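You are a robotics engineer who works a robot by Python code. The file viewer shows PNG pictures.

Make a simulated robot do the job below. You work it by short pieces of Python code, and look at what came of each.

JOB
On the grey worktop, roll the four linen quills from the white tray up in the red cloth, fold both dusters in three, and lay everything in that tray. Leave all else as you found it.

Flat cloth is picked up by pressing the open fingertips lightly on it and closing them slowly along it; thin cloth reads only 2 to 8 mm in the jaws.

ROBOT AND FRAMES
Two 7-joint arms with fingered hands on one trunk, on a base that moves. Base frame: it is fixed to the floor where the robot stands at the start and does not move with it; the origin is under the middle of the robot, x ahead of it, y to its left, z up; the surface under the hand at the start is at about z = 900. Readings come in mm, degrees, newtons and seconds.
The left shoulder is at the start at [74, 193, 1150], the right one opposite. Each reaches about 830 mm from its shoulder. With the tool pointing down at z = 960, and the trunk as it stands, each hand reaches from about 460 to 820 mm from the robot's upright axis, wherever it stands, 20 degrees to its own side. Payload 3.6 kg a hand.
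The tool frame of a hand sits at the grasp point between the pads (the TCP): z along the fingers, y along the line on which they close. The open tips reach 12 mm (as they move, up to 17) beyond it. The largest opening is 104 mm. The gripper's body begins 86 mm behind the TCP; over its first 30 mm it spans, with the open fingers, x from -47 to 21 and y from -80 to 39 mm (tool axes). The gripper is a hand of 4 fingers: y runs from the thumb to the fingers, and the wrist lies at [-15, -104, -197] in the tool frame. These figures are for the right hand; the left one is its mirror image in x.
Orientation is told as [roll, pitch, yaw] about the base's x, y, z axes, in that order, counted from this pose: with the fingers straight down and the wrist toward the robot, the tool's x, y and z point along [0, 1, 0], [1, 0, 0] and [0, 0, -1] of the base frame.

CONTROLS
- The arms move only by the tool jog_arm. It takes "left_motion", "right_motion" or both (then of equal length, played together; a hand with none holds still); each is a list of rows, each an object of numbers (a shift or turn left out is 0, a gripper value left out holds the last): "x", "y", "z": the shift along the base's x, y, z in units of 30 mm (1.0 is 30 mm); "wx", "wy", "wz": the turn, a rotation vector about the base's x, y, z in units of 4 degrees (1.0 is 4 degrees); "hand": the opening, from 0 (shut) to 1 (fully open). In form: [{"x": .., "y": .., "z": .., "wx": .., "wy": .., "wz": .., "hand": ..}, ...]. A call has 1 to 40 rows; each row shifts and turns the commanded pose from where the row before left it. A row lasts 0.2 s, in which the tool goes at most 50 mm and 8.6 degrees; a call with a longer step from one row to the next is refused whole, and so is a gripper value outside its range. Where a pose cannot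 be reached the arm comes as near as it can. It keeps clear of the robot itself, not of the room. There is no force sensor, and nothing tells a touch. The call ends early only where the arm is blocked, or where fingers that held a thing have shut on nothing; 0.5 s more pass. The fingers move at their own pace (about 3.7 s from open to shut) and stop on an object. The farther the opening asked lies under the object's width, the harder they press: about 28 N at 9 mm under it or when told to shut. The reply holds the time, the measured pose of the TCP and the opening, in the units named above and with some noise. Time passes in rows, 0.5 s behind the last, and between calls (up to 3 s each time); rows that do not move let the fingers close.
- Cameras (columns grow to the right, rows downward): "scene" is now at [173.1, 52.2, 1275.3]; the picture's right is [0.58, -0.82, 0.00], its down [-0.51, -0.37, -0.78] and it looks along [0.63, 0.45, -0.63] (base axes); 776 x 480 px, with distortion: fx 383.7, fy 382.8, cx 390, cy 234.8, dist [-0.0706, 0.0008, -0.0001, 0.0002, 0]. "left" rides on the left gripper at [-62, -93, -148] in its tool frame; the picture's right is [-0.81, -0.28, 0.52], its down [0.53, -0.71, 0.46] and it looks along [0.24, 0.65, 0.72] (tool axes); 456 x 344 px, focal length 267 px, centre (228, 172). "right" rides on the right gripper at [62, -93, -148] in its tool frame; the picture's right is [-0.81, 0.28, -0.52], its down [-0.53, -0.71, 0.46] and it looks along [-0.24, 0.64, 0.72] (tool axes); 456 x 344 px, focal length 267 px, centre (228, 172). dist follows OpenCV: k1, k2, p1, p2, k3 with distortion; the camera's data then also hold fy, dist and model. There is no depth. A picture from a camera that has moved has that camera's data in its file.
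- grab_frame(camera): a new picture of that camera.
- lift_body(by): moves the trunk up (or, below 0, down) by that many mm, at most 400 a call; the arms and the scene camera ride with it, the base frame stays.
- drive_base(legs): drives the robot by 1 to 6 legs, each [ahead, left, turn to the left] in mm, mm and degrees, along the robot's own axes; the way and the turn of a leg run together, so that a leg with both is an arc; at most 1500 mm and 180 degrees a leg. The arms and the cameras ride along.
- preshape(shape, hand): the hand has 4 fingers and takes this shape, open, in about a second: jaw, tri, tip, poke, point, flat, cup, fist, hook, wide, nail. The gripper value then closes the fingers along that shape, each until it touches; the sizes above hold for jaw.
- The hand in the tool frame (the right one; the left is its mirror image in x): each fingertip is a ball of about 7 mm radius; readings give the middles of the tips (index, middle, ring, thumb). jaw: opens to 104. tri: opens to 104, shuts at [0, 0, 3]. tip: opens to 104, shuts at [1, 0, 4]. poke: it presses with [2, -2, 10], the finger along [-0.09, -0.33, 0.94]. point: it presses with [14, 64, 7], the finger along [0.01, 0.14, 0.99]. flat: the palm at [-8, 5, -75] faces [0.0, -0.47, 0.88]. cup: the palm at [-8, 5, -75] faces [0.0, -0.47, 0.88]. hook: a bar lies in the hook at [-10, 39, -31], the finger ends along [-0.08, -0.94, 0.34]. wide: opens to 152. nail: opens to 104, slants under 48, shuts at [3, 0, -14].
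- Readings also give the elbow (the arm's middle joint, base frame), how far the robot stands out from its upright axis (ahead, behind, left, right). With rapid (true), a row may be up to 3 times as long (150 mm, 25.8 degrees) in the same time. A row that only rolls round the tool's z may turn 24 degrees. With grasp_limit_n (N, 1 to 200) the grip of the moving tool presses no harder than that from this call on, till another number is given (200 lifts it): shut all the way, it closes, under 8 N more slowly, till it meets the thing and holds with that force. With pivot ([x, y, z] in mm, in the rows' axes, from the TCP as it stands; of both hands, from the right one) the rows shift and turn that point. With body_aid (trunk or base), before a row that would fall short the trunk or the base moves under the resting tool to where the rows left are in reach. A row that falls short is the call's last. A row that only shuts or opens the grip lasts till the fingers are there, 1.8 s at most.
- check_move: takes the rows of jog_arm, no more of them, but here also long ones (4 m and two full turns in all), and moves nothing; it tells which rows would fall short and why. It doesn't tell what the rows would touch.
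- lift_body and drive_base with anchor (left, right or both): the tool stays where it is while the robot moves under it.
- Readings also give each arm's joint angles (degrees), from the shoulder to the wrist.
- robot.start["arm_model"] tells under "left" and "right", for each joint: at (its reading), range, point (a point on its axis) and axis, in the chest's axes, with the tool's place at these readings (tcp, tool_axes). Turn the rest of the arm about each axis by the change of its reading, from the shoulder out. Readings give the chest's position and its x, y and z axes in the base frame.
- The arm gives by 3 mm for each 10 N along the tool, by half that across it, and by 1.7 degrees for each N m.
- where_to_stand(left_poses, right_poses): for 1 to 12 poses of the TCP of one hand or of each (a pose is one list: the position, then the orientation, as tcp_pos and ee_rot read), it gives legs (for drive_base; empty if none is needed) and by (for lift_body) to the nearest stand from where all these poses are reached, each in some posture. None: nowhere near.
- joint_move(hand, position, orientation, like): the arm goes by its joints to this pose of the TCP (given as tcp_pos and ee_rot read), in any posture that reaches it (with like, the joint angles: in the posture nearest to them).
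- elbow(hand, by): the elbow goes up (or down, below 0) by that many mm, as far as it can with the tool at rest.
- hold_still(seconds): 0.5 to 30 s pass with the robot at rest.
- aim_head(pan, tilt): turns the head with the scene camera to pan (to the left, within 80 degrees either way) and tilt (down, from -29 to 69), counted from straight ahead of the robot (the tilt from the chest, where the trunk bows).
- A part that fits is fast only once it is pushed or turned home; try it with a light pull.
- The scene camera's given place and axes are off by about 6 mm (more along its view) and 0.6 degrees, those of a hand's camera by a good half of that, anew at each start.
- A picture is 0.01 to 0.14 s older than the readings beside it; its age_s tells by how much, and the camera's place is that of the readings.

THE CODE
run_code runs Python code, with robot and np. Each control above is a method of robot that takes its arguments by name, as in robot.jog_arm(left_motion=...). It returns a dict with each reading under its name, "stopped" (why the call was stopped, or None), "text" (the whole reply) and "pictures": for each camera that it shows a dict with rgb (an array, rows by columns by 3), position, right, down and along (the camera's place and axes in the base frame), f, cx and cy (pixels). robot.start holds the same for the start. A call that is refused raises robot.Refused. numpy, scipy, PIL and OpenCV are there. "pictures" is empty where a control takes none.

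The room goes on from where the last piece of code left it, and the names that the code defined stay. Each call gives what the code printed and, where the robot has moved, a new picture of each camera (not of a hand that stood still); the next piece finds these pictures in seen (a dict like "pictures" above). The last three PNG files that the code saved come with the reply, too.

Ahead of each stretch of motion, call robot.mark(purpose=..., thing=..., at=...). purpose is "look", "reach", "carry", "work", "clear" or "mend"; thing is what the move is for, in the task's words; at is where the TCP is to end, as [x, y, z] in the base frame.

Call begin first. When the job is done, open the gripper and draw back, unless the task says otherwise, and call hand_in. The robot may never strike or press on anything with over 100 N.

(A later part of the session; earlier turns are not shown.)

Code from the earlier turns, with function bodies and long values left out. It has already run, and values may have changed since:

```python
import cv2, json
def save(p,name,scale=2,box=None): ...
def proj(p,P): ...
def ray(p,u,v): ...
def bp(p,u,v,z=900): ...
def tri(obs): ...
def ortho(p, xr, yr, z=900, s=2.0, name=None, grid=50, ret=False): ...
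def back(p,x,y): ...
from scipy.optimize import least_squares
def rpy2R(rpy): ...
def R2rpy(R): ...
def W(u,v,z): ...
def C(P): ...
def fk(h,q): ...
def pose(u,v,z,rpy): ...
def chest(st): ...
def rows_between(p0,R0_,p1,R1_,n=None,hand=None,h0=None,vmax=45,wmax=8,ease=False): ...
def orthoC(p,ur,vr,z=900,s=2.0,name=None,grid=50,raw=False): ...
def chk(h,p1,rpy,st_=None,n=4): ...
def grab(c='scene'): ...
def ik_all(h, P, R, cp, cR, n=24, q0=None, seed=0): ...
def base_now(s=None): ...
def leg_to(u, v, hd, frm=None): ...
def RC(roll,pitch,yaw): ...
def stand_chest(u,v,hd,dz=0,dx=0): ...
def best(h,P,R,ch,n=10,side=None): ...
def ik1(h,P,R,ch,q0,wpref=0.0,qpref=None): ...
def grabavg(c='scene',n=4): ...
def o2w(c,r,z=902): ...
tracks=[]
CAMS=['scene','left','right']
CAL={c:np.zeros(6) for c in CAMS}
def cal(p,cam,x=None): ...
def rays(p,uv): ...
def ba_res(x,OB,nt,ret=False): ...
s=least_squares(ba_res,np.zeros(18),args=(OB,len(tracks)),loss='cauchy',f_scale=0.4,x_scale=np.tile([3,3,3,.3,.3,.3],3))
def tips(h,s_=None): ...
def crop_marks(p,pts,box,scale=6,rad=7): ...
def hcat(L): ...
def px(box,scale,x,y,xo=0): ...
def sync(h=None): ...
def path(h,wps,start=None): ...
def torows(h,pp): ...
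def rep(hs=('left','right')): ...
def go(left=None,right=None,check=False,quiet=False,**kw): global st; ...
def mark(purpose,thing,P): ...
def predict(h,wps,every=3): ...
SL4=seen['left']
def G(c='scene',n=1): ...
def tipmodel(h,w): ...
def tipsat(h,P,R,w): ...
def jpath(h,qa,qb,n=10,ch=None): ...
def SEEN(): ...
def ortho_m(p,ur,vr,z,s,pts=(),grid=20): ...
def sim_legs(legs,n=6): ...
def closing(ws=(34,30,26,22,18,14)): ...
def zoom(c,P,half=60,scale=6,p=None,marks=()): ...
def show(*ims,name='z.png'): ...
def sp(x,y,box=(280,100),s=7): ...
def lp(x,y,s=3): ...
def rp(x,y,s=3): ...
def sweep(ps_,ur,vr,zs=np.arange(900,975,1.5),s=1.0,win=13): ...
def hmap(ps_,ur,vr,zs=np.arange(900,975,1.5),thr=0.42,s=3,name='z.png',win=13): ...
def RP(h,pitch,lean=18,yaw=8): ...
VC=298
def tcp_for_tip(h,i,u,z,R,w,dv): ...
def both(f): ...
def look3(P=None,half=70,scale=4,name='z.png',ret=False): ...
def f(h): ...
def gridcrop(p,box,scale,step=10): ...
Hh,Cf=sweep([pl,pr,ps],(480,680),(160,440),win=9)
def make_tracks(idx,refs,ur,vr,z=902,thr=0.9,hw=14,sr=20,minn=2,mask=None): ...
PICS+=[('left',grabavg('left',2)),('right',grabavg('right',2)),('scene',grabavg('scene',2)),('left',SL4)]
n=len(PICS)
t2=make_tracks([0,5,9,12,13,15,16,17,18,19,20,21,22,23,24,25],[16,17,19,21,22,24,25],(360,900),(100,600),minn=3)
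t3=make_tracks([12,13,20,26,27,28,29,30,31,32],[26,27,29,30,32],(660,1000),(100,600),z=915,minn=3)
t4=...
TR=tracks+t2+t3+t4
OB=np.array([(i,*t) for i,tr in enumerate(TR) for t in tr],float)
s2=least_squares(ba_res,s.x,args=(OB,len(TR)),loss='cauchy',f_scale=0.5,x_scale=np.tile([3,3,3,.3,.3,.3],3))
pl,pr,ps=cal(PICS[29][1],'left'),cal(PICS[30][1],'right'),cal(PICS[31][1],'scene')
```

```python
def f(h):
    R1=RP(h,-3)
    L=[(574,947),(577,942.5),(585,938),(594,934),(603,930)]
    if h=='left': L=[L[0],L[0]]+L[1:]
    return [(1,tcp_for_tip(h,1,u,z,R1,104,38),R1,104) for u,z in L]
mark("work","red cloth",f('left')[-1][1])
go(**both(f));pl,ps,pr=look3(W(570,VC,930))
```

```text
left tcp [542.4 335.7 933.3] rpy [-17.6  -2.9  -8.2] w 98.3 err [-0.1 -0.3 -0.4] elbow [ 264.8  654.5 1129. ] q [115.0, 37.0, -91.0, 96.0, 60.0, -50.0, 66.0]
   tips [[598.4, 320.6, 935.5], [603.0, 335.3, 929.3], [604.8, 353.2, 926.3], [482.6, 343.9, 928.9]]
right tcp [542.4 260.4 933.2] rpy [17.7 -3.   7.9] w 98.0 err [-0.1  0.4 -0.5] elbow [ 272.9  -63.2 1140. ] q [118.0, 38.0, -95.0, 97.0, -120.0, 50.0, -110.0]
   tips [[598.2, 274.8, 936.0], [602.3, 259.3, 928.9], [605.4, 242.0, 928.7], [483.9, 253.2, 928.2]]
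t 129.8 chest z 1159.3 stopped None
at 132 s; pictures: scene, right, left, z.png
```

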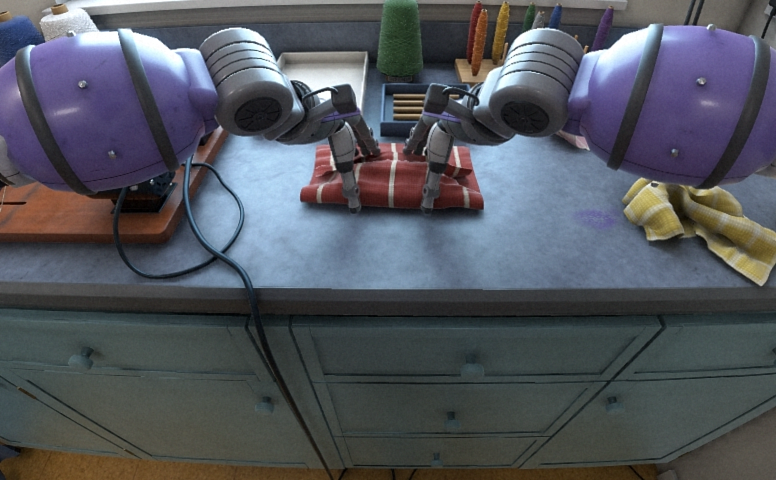

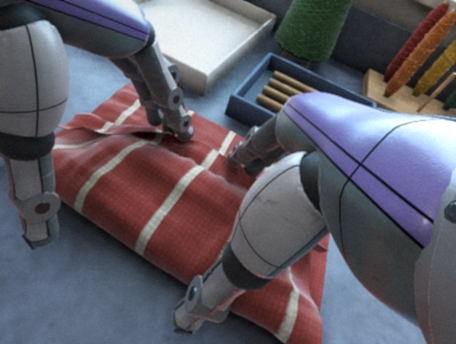

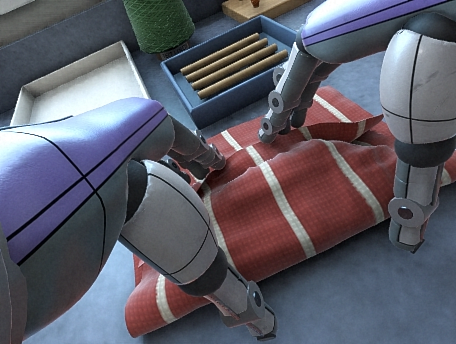

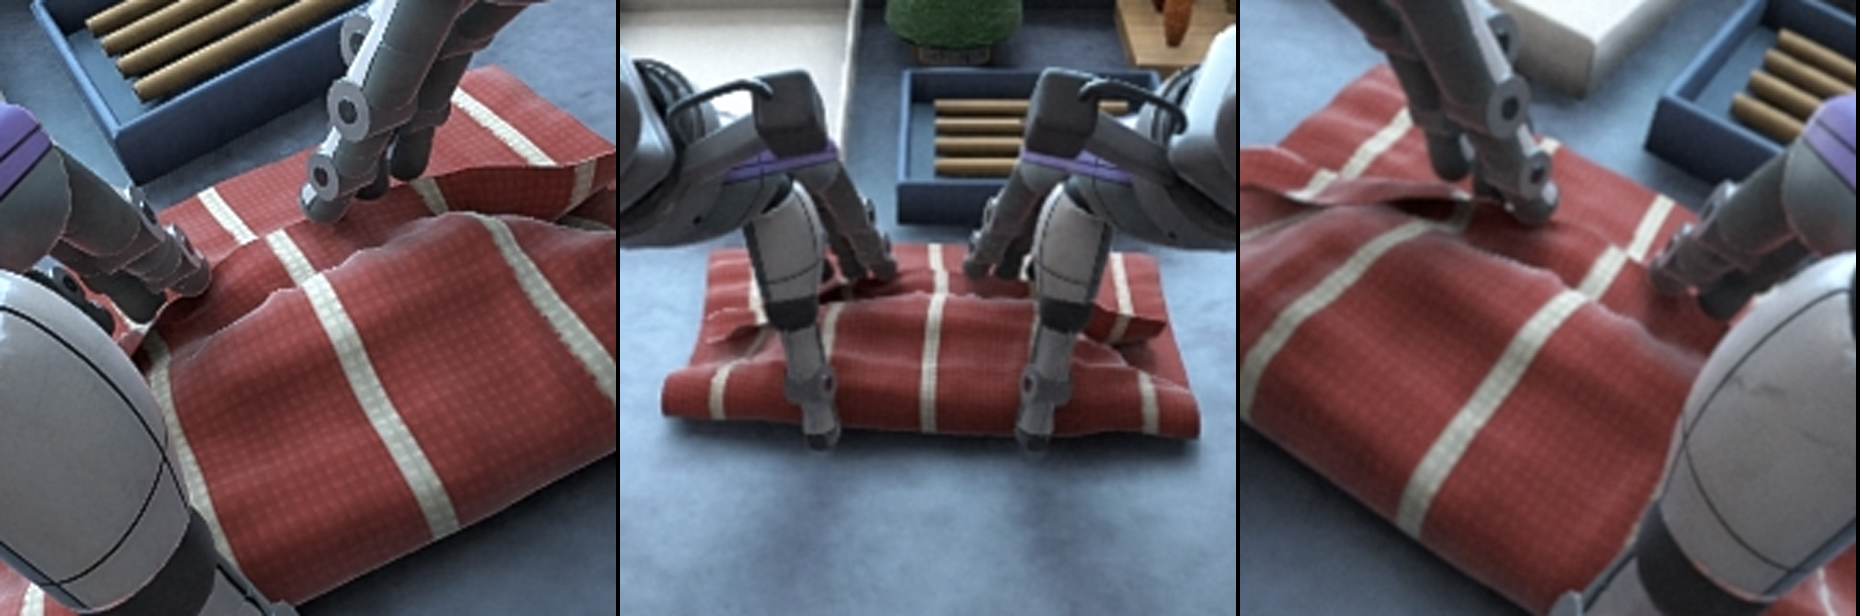

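```python
show(gridcrop(pr,(40,90,220,200),5),gridcrop(pl,(240,90,420,200),5),name='a.png')
show(gridcrop(ps,(295,130,495,220),8),name='b.png')
```

```text
at 132 s; pictures: a.png, b.png
```

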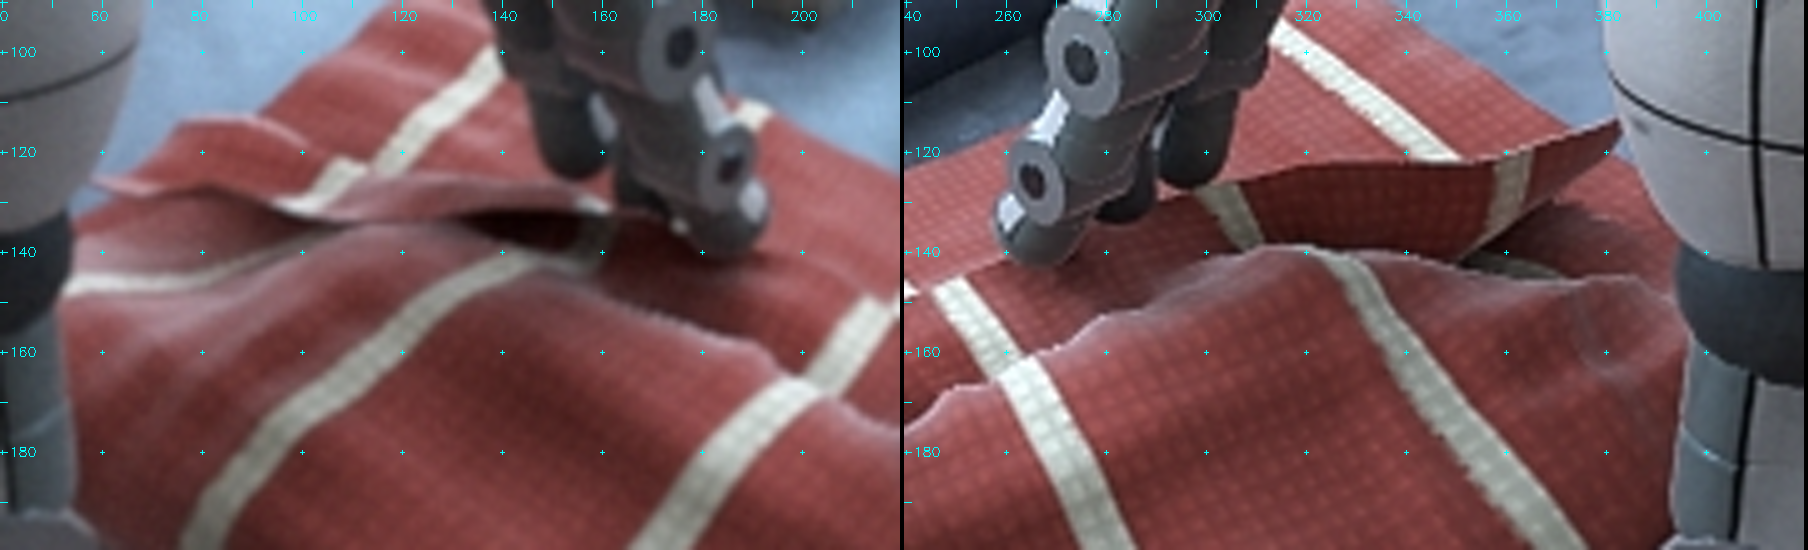

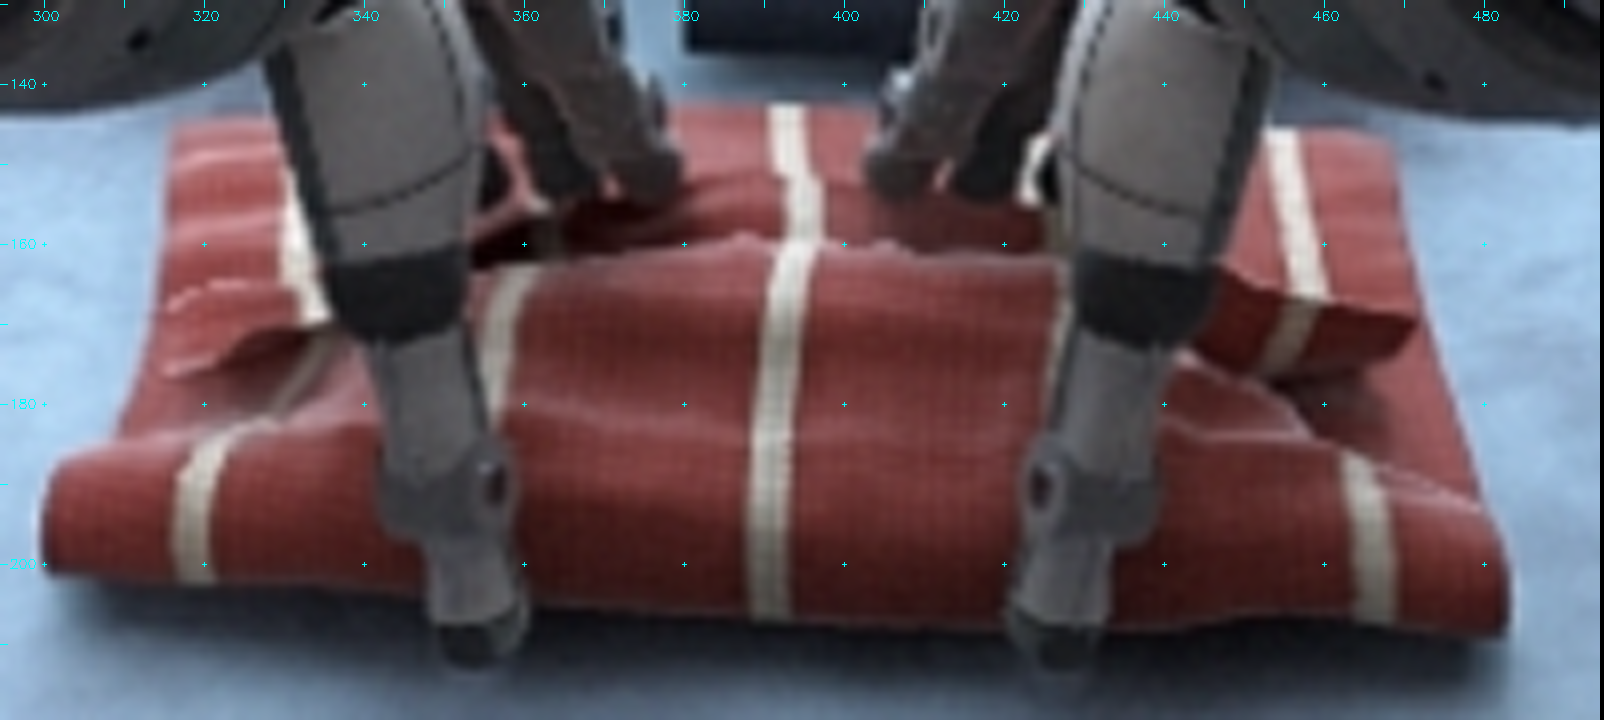

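```python
for nm,o in [('L corner',[(pr,58,126),(ps,314.5,176)]),('L outer stripe edge',[(pr,99,131),(ps,334,169.5)]),('L outer stripe fold',[(pr,110,122),(ps,332.5,164)]),('L inner stripe',[(pr,158,131),(ps,362,155.5)]),
             ('mid',[(pr,215,150),(pl,248.5,146),(ps,394.5,152)]),('R inner',[(pl,301,127),(ps,426.5,155)]),('R outer edge',[(pl,361,120),(ps,457,167)]),('R outer fold',[(pl,358,135),(ps,454,176)]),('R corner',[(pl,385,112),(ps,471.5,169)])]:
    X,e=tri(o);print(nm,C(X),e)
```

```text
L corner [556.9 407.8 920.7] [array([-0.1, -0.9]), array([0.2, 0.4])]
L outer stripe edge [570.2 381.2 922.3] [array([-0.1, -0.7]), array([0.2, 0.3])]
L outer stripe fold [588.1 385.6 918.5] [array([-0.2, -1.3]), array([0.4, 0.7])]
L inner stripe [592.  341.3 931.6] [array([-0.1, -0.7]), array([0.2, 0.4])]
mid [601.2 293.1 932.5] [array([-0.5,  0.1]), array([-0.6,  0.3]), array([ 0.6, -0.2])]
R inner [592.9 247.1 932.4] [array([ 0.1, -0.4]), array([-0.1,  0.2])]
R outer edge [574.8 203.1 925.1] [array([-0. ,  0.3]), array([ 0.1, -0.2])]
R outer fold [573.5 205.6 910.2] [array([-0.2,  0.9]), array([ 0.3, -0.4])]
R corner [571.6 182.3 923.8] [array([-0. ,  0.1]), array([ 0., -0.])]
at 132 s; pictures: none, as the robot has not moved
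```

```python
def f(h):
    R1=RP(h,-2,14,4)
    u0=543 if h=='left' else 551; dv=97 if h=='left' else 99
    L=[(2,590,952,48),(3,u0+4,945,dv-6),(2,u0,920,dv),(2,566,917.5,dv),(2,586,919,dv),(2,604,917,dv),(1,612,915,dv)]
    return [(n,tcp_for_tip(h,1,u,z,R1,104,d),R1,104) for n,u,z,d in L]
mark("work","red cloth",f('left')[-1][1])
for h in('left','right'): print(tipsat(h,f(h)[-1][1],f(h)[-1][2],104).tolist())
go(**both(f));pl,ps,pr=look3(W(570,VC,920),half=85)
```

```text
[[608.6, 384.1, 919.5], [612.0, 400.6, 915.0], [613.6, 418.1, 914.1], [493.0, 398.2, 916.0]]
[[608.6, 209.9, 919.5], [612.0, 193.4, 915.0], [613.6, 175.9, 914.1], [493.0, 195.8, 916.0]]
left tcp [552.2 395.1 918.8] rpy [-13.9  -2.   -4. ] w 98.3 err [ 0.4  0.1 -0.3] elbow [ 250.7  676.6 1131. ] q [116.0, 42.0, -93.0, 96.0, 60.0, -52.0, 64.0]
   tips [[609.2, 384.2, 919.6], [612.6, 399.6, 914.4], [613.0, 417.7, 912.6], [491.9, 399.0, 915.3]]
right tcp [552.3 199.1 919. ] rpy [13.8 -2.1  3.9] w 98.0 err [ 0.5  0.1 -0.1] elbow [ 257.2  -86.7 1140. ] q [119.0, 43.0, -97.0, 97.0, -120.0, 51.0, -113.0]
   tips [[609.1, 209.5, 920.4], [612.0, 193.3, 914.4], [613.8, 175.9, 915.4], [493.4, 195.8, 914.9]]
t 136.2 chest z 1157.8 stopped None
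at 139 s; pictures: scene, right, left
```

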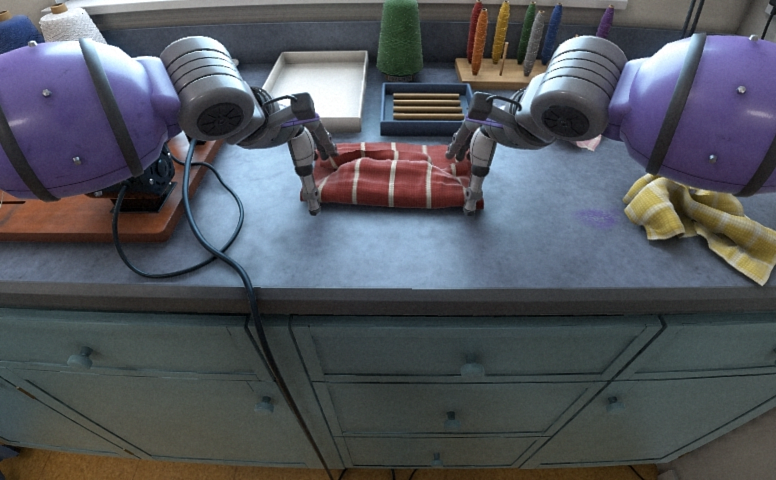

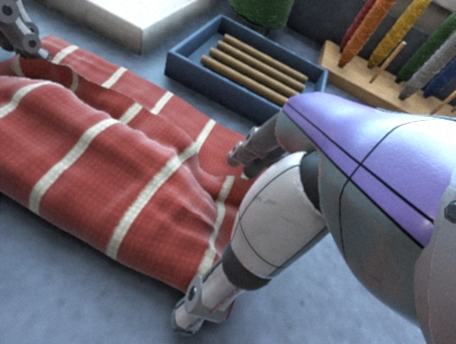

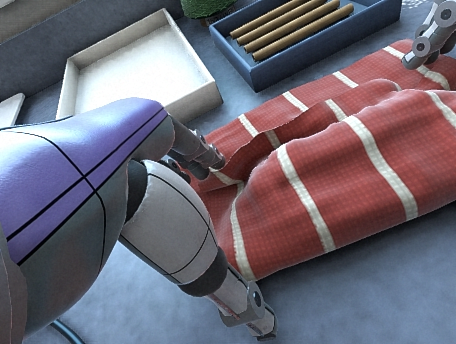

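```python
def look3(P=None,half=70,scale=4,name='z.png'):
    P=W(540,VC,925) if P is None else P
    pl,ps,pr=G('left',2),G('scene',2),G('right',2)
    hh=min(int(half*1.6),170)
    show(zoom('left',P,hh,620/2/hh,p=pl),zoom('scene',P,int(half*1.5),620/2/int(half*1.5),p=ps),zoom('right',P,hh,620/2/hh,p=pr),name=name)
    return pl,ps,pr
show(gridcrop(pl,(170,30,456,240),3.4),gridcrop(pr,(0,30,286,240),3.4),name='a.png')
show(gridcrop(ps,(295,130,495,220),8),name='b.png')
```

```text
at 139 s; pictures: a.png, b.png
```

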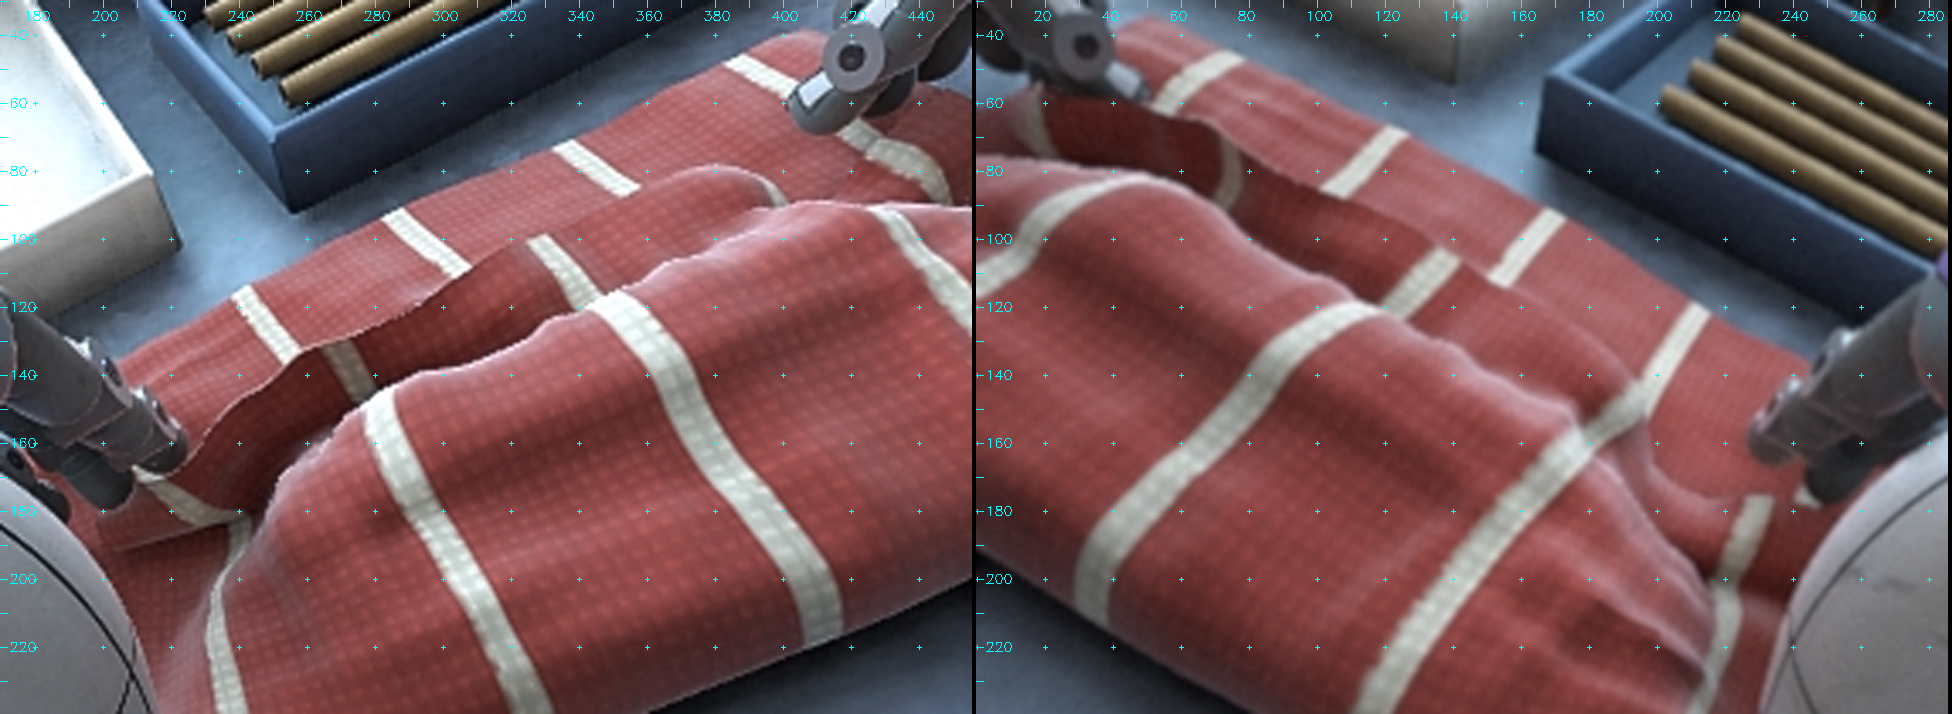

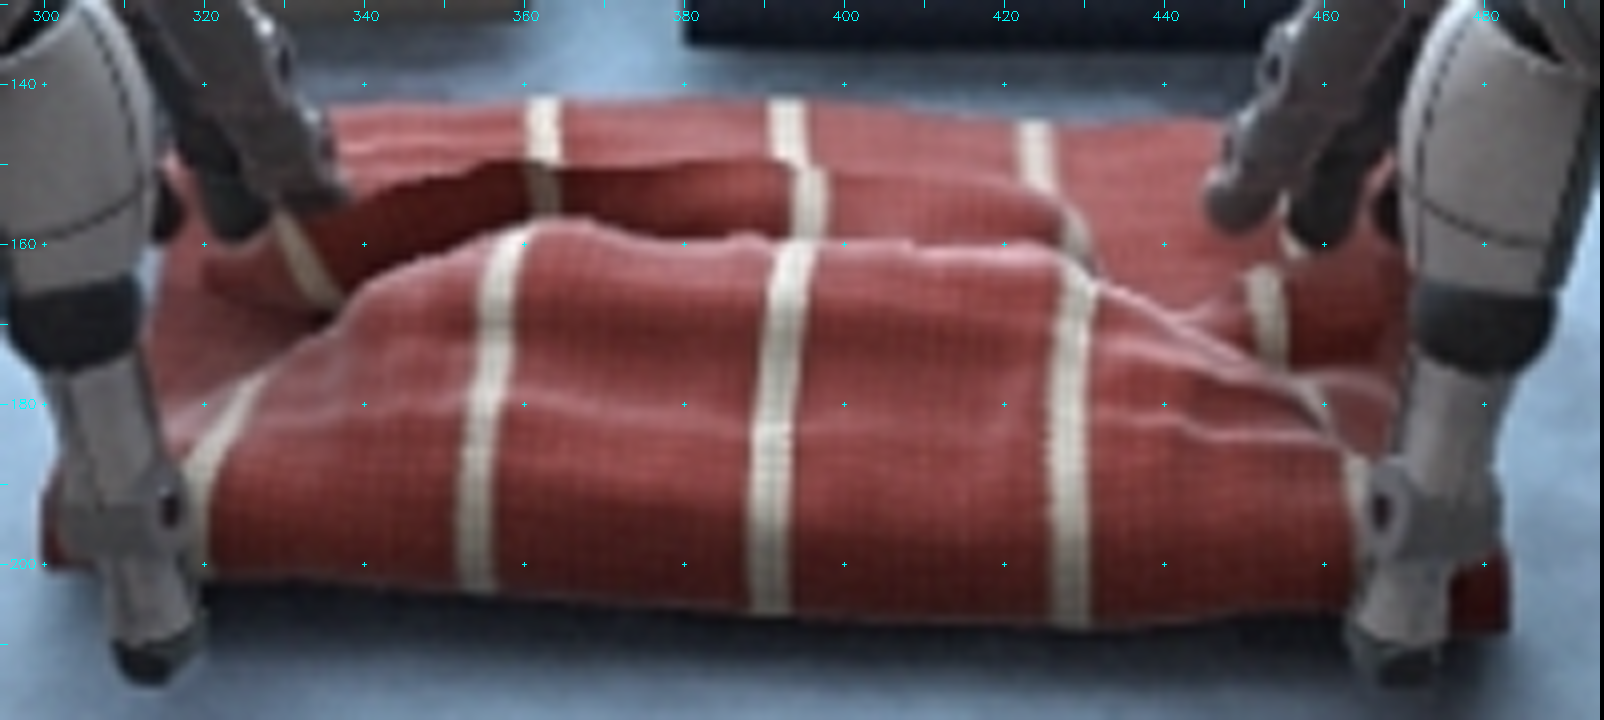

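```python
def f(h):
    R1=RP(h,0,16,6)
    L=[(2,614,945,92),(3,597,953,48),(2,597,940,38),(2,603,929,38),(2,609,919,38),(2,611,912.5,38)]
    return [(n,tcp_for_tip(h,1,u,z,R1,104,d),R1,104) for n,u,z,d in L]
mark("work","red cloth",f('left')[-1][1])
for h in('left','right'): print(tipsat(h,f(h)[-1][1],f(h)[-1][2],104).tolist())
go(**both(f));pl,ps,pr=look3(W(570,VC,920),half=70)
```

```text
[[607.2, 323.1, 917.7], [611.0, 339.3, 912.5], [613.1, 356.6, 910.9], [492.0, 341.3, 918.0]]
[[607.2, 272.9, 917.7], [611.0, 256.7, 912.5], [613.1, 239.4, 910.9], [492.0, 254.7, 918.0]]
left tcp [550.7 335.7 919.6] rpy [-15.9   0.   -6.2] w 98.3 err [-0.1 -0.3  0.6] elbow [ 274.2  640.4 1129. ] q [116.0, 34.0, -92.0, 92.0, 62.0, -53.0, 66.0]
   tips [[607.2, 322.6, 918.7], [610.9, 337.7, 912.8], [612.0, 355.7, 910.4], [490.5, 341.8, 918.3]]
right tcp [550.7 260.2 919. ] rpy [15.7  0.   6.2] w 98.0 err [-0.1  0.2  0. ] elbow [ 281.9  -48.7 1141. ] q [119.0, 35.0, -97.0, 93.0, -118.0, 51.0, -111.0]
   tips [[607.0, 272.9, 918.6], [610.3, 257.1, 912.0], [612.8, 239.7, 912.3], [491.8, 254.7, 917.1]]
t 142.2 chest z 1158.4 stopped None
at 144 s; pictures: scene, right, left, z.png
```

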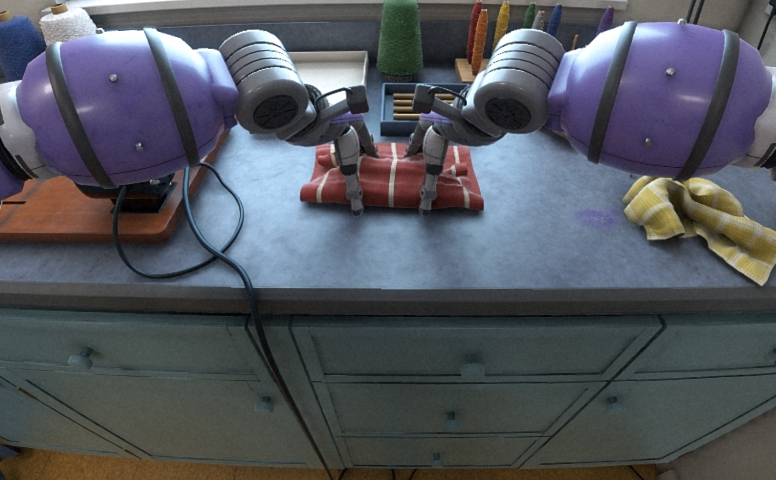

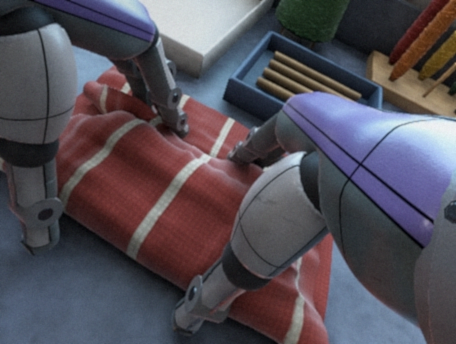

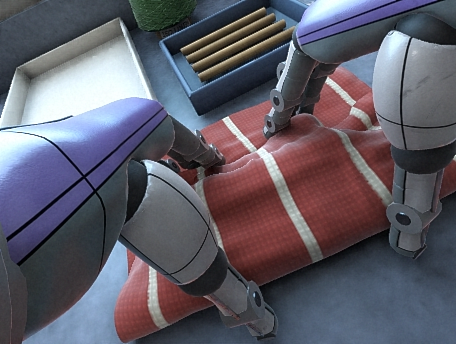

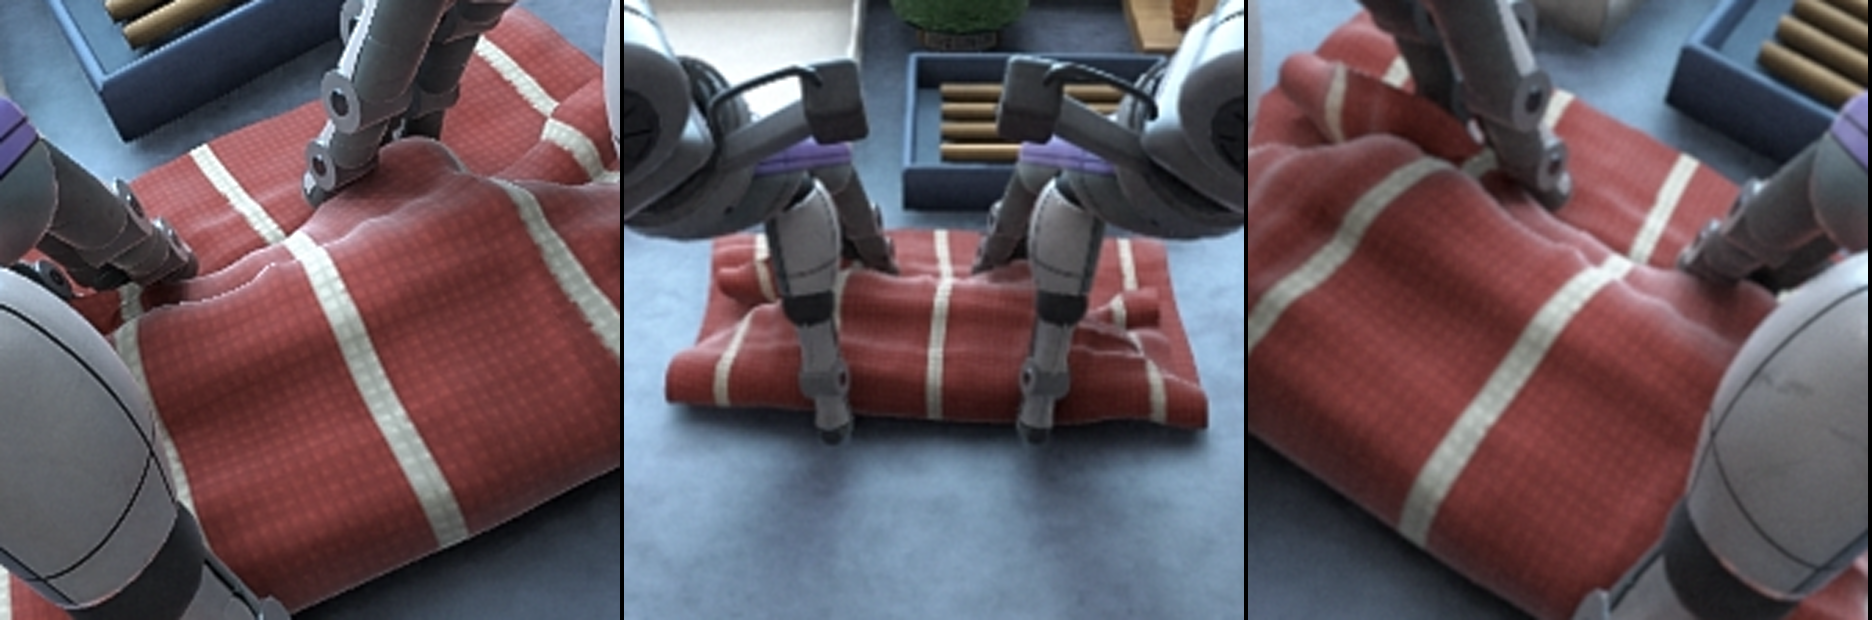

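```python
def f(h):
    R1=RP(h,-2,14,6)
    P=W(548,VC+(38 if h=='left' else -38),919)
    return [(1,P,R1,93)]+[(1,None,None,w) for w in (88,83,78,73,68,64)]+[(1,None,None,64)]
mark("work","red cloth",f('left')[0][1])
for h in('left','right'): print(tipsat(h,f(h)[0][1],f(h)[0][2],64).tolist())
go(**both(f),grasp_limit_n=8);pl,ps,pr=look3(W(550,VC,925),half=75)
```

```text
[[585.0, 325.3, 917.6], [587.8, 341.4, 913.4], [590.7, 358.0, 914.0], [509.1, 339.2, 915.7]]
[[585.0, 270.7, 917.6], [587.8, 254.6, 913.4], [590.7, 238.0, 914.0], [509.1, 256.8, 915.7]]
left tcp [548.  336.2 919.6] rpy [-13.9  -2.   -6.2] w 59.1 err [0.  0.2 0.6] elbow [ 273.4  641.6 1130. ] q [116.0, 34.0, -93.0, 94.0, 58.0, -54.0, 68.0]
   tips [[585.3, 325.0, 919.5], [583.7, 341.8, 914.0], [581.4, 358.9, 913.2], [511.2, 339.4, 915.1]]
right tcp [548.1 259.8 918.9] rpy [14.1 -1.9  6.2] w 62.7 err [ 0.1 -0.2 -0.1] elbow [ 281.7  -49.7 1142. ] q [119.0, 35.0, -97.0, 95.0, -122.0, 52.0, -108.0]
   tips [[586.6, 270.9, 917.9], [588.2, 254.6, 913.0], [589.9, 237.5, 913.6], [507.2, 256.1, 914.6]]
t 149.3 chest z 1158.4 stopped None
at 149 s; pictures: scene, right, left, z.png
```

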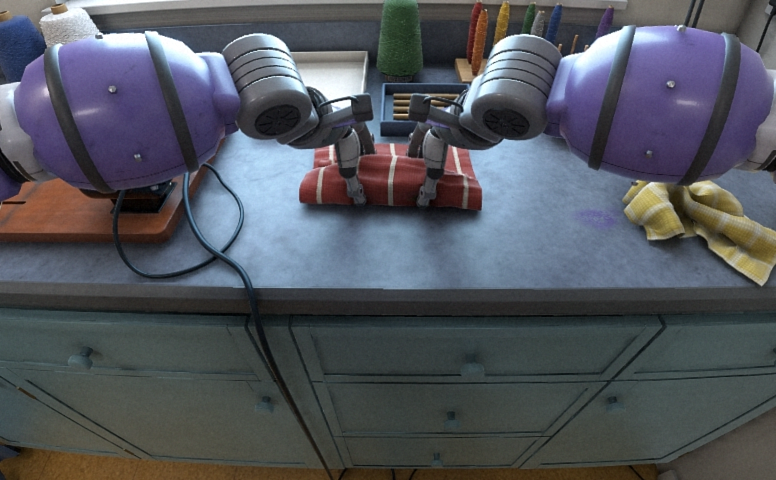

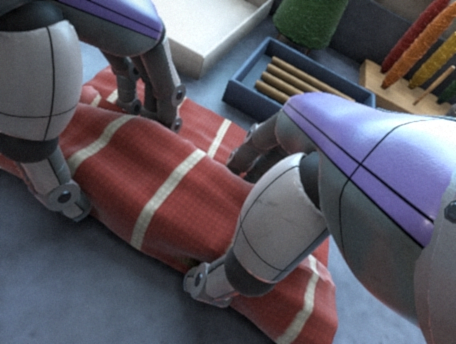

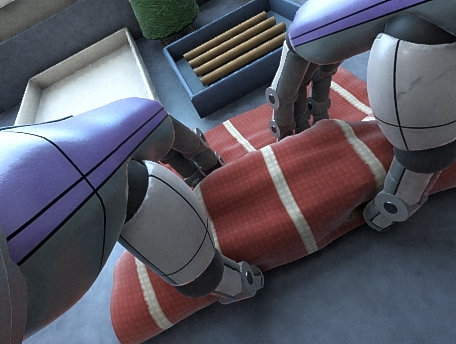

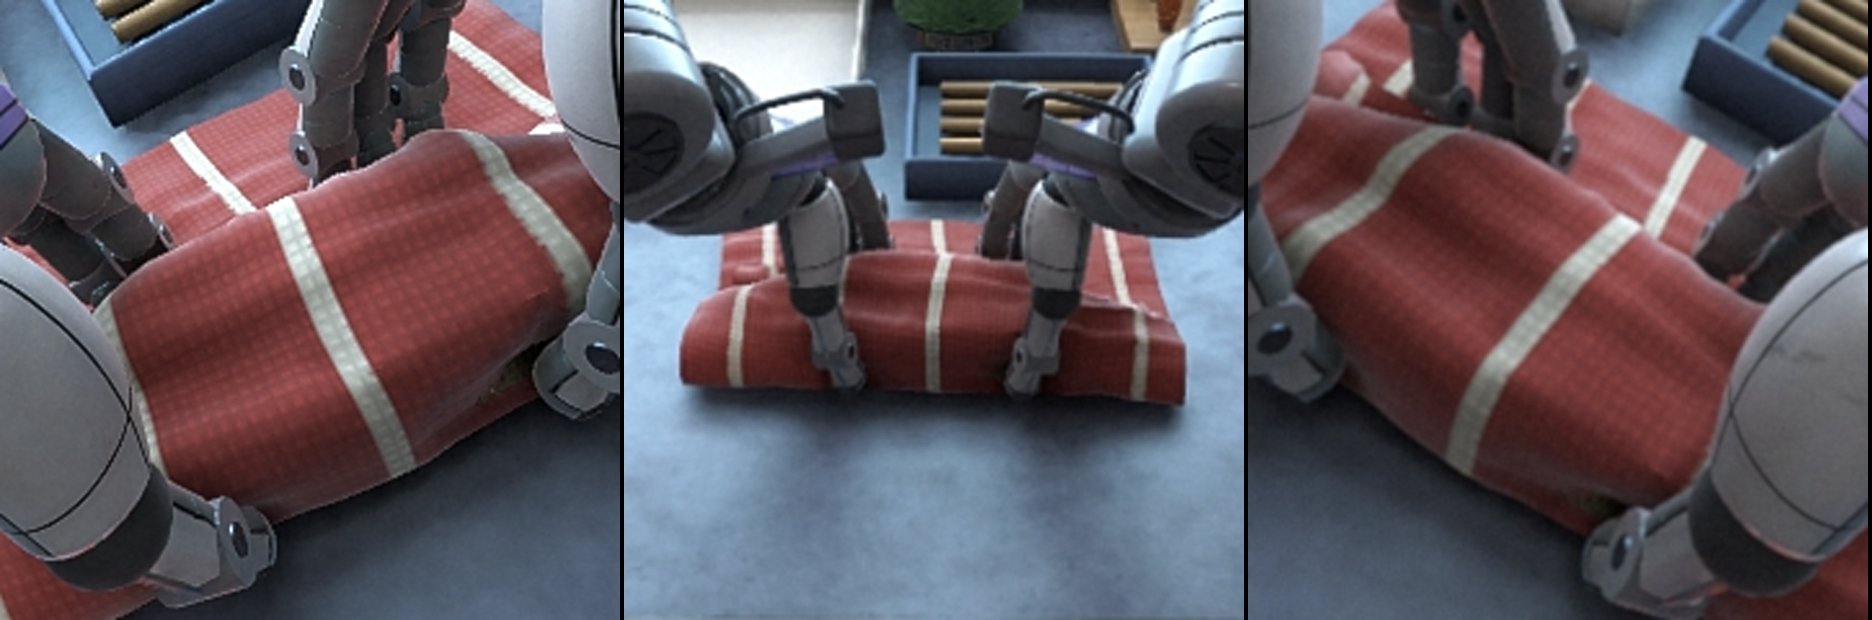

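```python
def profile(ps_,v=296,ur=(440,690),win=9,step=5,thr=0.45):
    Hh,Cf=sweep(ps_,ur,(v-30,v+30),zs=np.arange(900,985,1.5),win=win)
    print([(ur[1]-r,int(Hh[r,30]-900)) for r in range(ur[1]-ur[0]-5,0,-step) if Cf[r,30]>thr])
profile([pl,pr,ps])
show(gridcrop(pl,(190,100,430,290),4),gridcrop(pr,(30,100,270,290),4),name='a.png')
```

```text
[(490, 1), (495, 0), (505, 6), (510, 6), (515, 28), (520, 34), (525, 36), (530, 37), (535, 39), (540, 40), (545, 43), (550, 46), (555, 46), (560, 48), (565, 46), (615, 7), (620, 6), (625, 4), (630, 3), (635, 4), (640, 3), (645, 3), (650, 1), (655, 1), (660, 1), (665, 1), (670, 0), (675, 39), (680, 36), (685, 31)]
at 149 s; pictures: a.png
```

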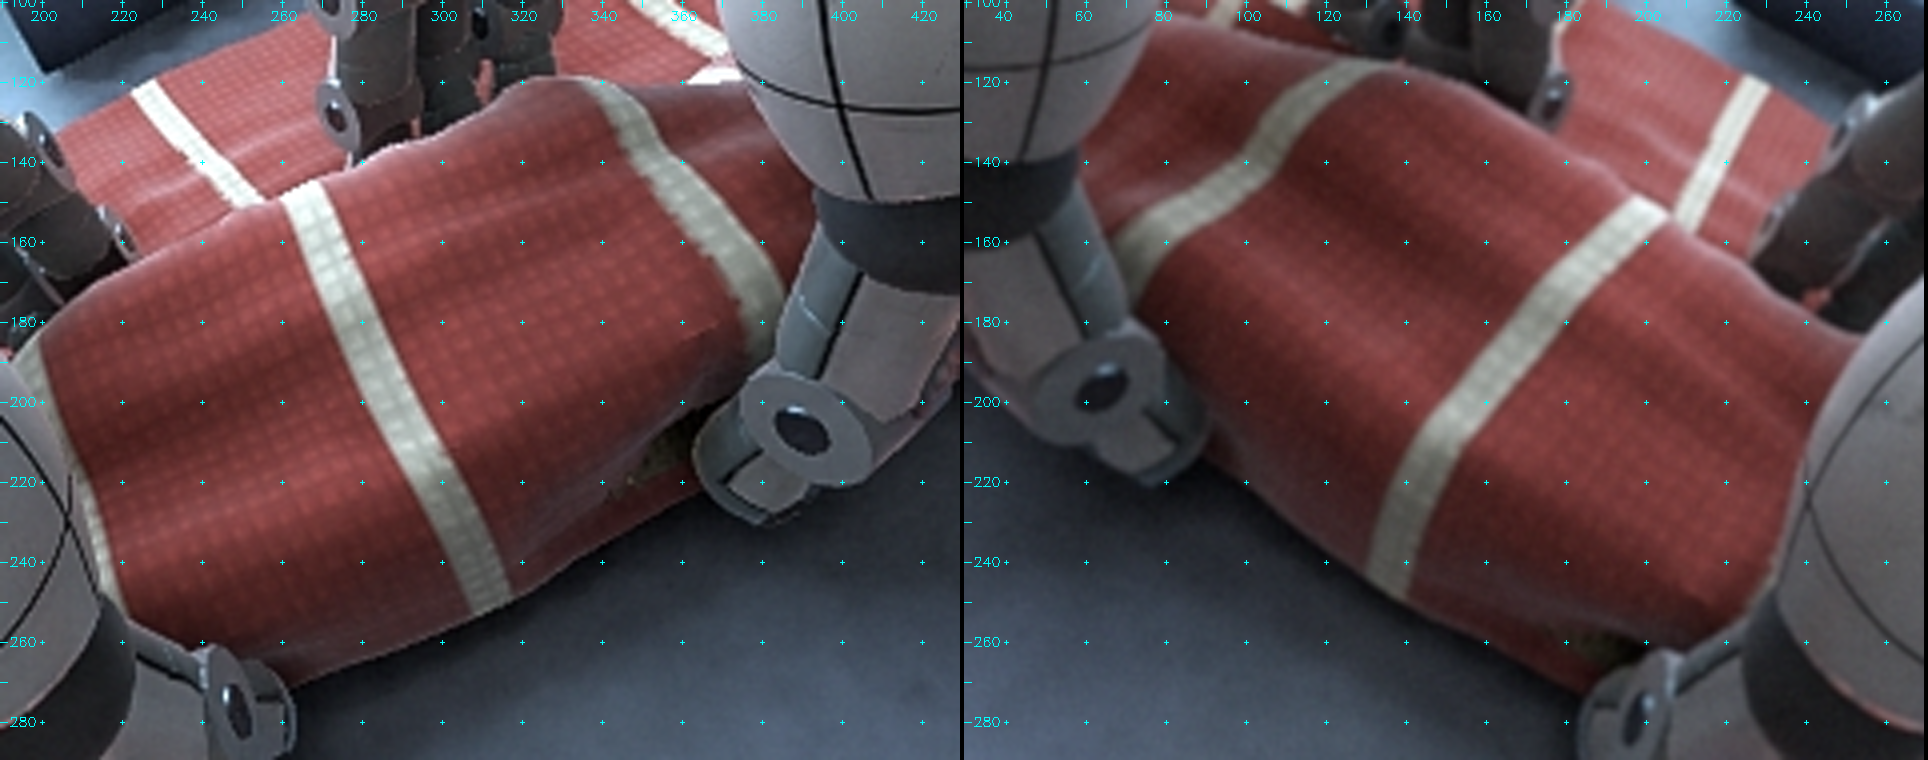

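```python
def f(h):
    out=[(2,None,None,50)]
    for k in range(1,9):
        R1=RP(h,-2+42*k/8,14,6)
        out.append((1,tcp_for_tip(h,1,586-42*k/8,913.5+0.5*k/8,R1,58,38),R1,50))
    return out
mark("work","red cloth",f('left')[-1][1])
for h in('left','right'): print(tipsat(h,f(h)[-1][1],f(h)[-1][2],58).tolist())
go(**both(f),grasp_limit_n=5);pl,ps,pr=look3(W(520,VC,935),half=75)
profile([pl,pr,ps])
```

```text
[[544.8, 325.6, 919.0], [544.0, 341.7, 914.0], [546.7, 358.1, 912.7], [491.7, 338.9, 964.5]]
[[544.8, 270.4, 919.0], [544.0, 254.3, 914.0], [546.7, 237.9, 912.7], [491.7, 257.1, 964.5]]
left tcp [521.2 336.3 943.2] rpy [-19.1  39.5  -7.9] w 46.9 err [0.6 0.3 0.2] elbow [ 309.3  543.  1144. ] q [118.0, 15.0, -86.0, 49.0, 101.0, -86.0, 37.0]
   tips [[543.6, 326.8, 922.5], [542.6, 342.6, 917.1], [542.0, 359.8, 916.4], [495.3, 339.4, 961.1]]
right tcp [521.3 260.  943.2] rpy [19.1 39.7  7.9] w 47.9 err [0.7 0.  0.2] elbow [ 315.3   44.7 1150. ] q [120.0, 17.0, -90.0, 51.0, -76.0, 84.0, -141.0]
   tips [[543.2, 270.1, 921.4], [542.0, 254.3, 917.1], [543.1, 237.3, 916.3], [495.1, 257.7, 961.8]]
t 152.1 chest z 1159.4 stopped stopped in row 10 (right hand): the held thing left the tool; the commanded pose is now the measured one
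STOPPED stopped in row 10 (right hand): the held thing left the tool; the commanded pose is now the measured one
[(445, 0), (460, 9), (475, 24), (480, 27), (485, 28), (490, 28), (495, 31), (500, 39), (505, 43), (510, 46), (515, 48), (520, 48), (525, 45), (535, 27), (560, 7), (565, 6), (570, 4), (575, 4), (580, 6), (585, 4), (590, 3), (595, 3), (600, 1), (605, 1), (610, 1), (615, 1), (620, 1), (625, 0), (630, 0), (635, 63), (640, 61), (650, 46), (665, 4), (670, 1), (675, 0)]
at 152 s; pictures: scene, right, left, z.png
```

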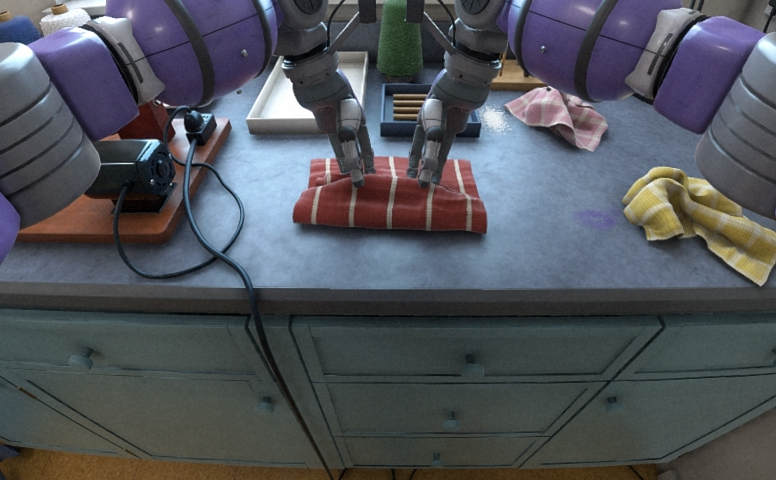

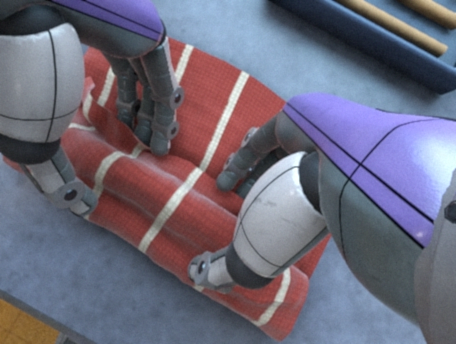

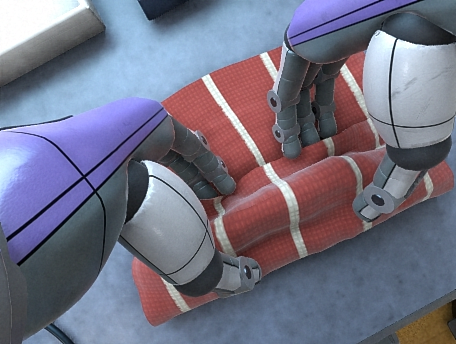

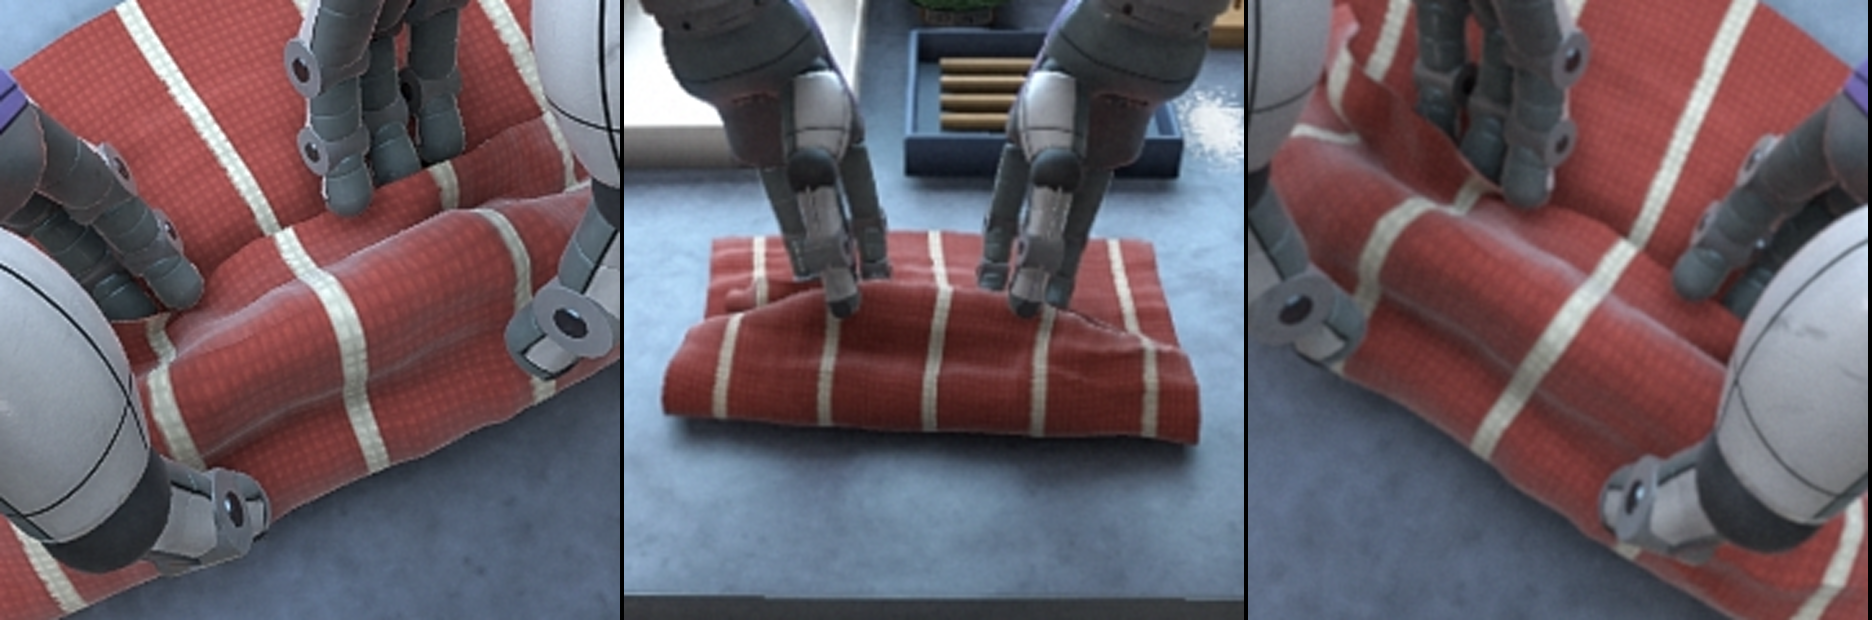

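```python
show(gridcrop(pl,(190,90,430,280),4),gridcrop(pr,(40,60,280,250),4),name='a.png')
profile([pl,pr,ps],v=345,ur=(440,600),thr=0.35,step=4)
profile([pl,pr,ps],v=247,ur=(440,600),thr=0.35,step=4)
```

```text
[(445, 1), (449, 42), (497, 33), (501, 34), (505, 39), (533, 25), (537, 25)]
[(445, 15), (453, 10), (457, 10), (557, 57)]
at 152 s; pictures: a.png
```

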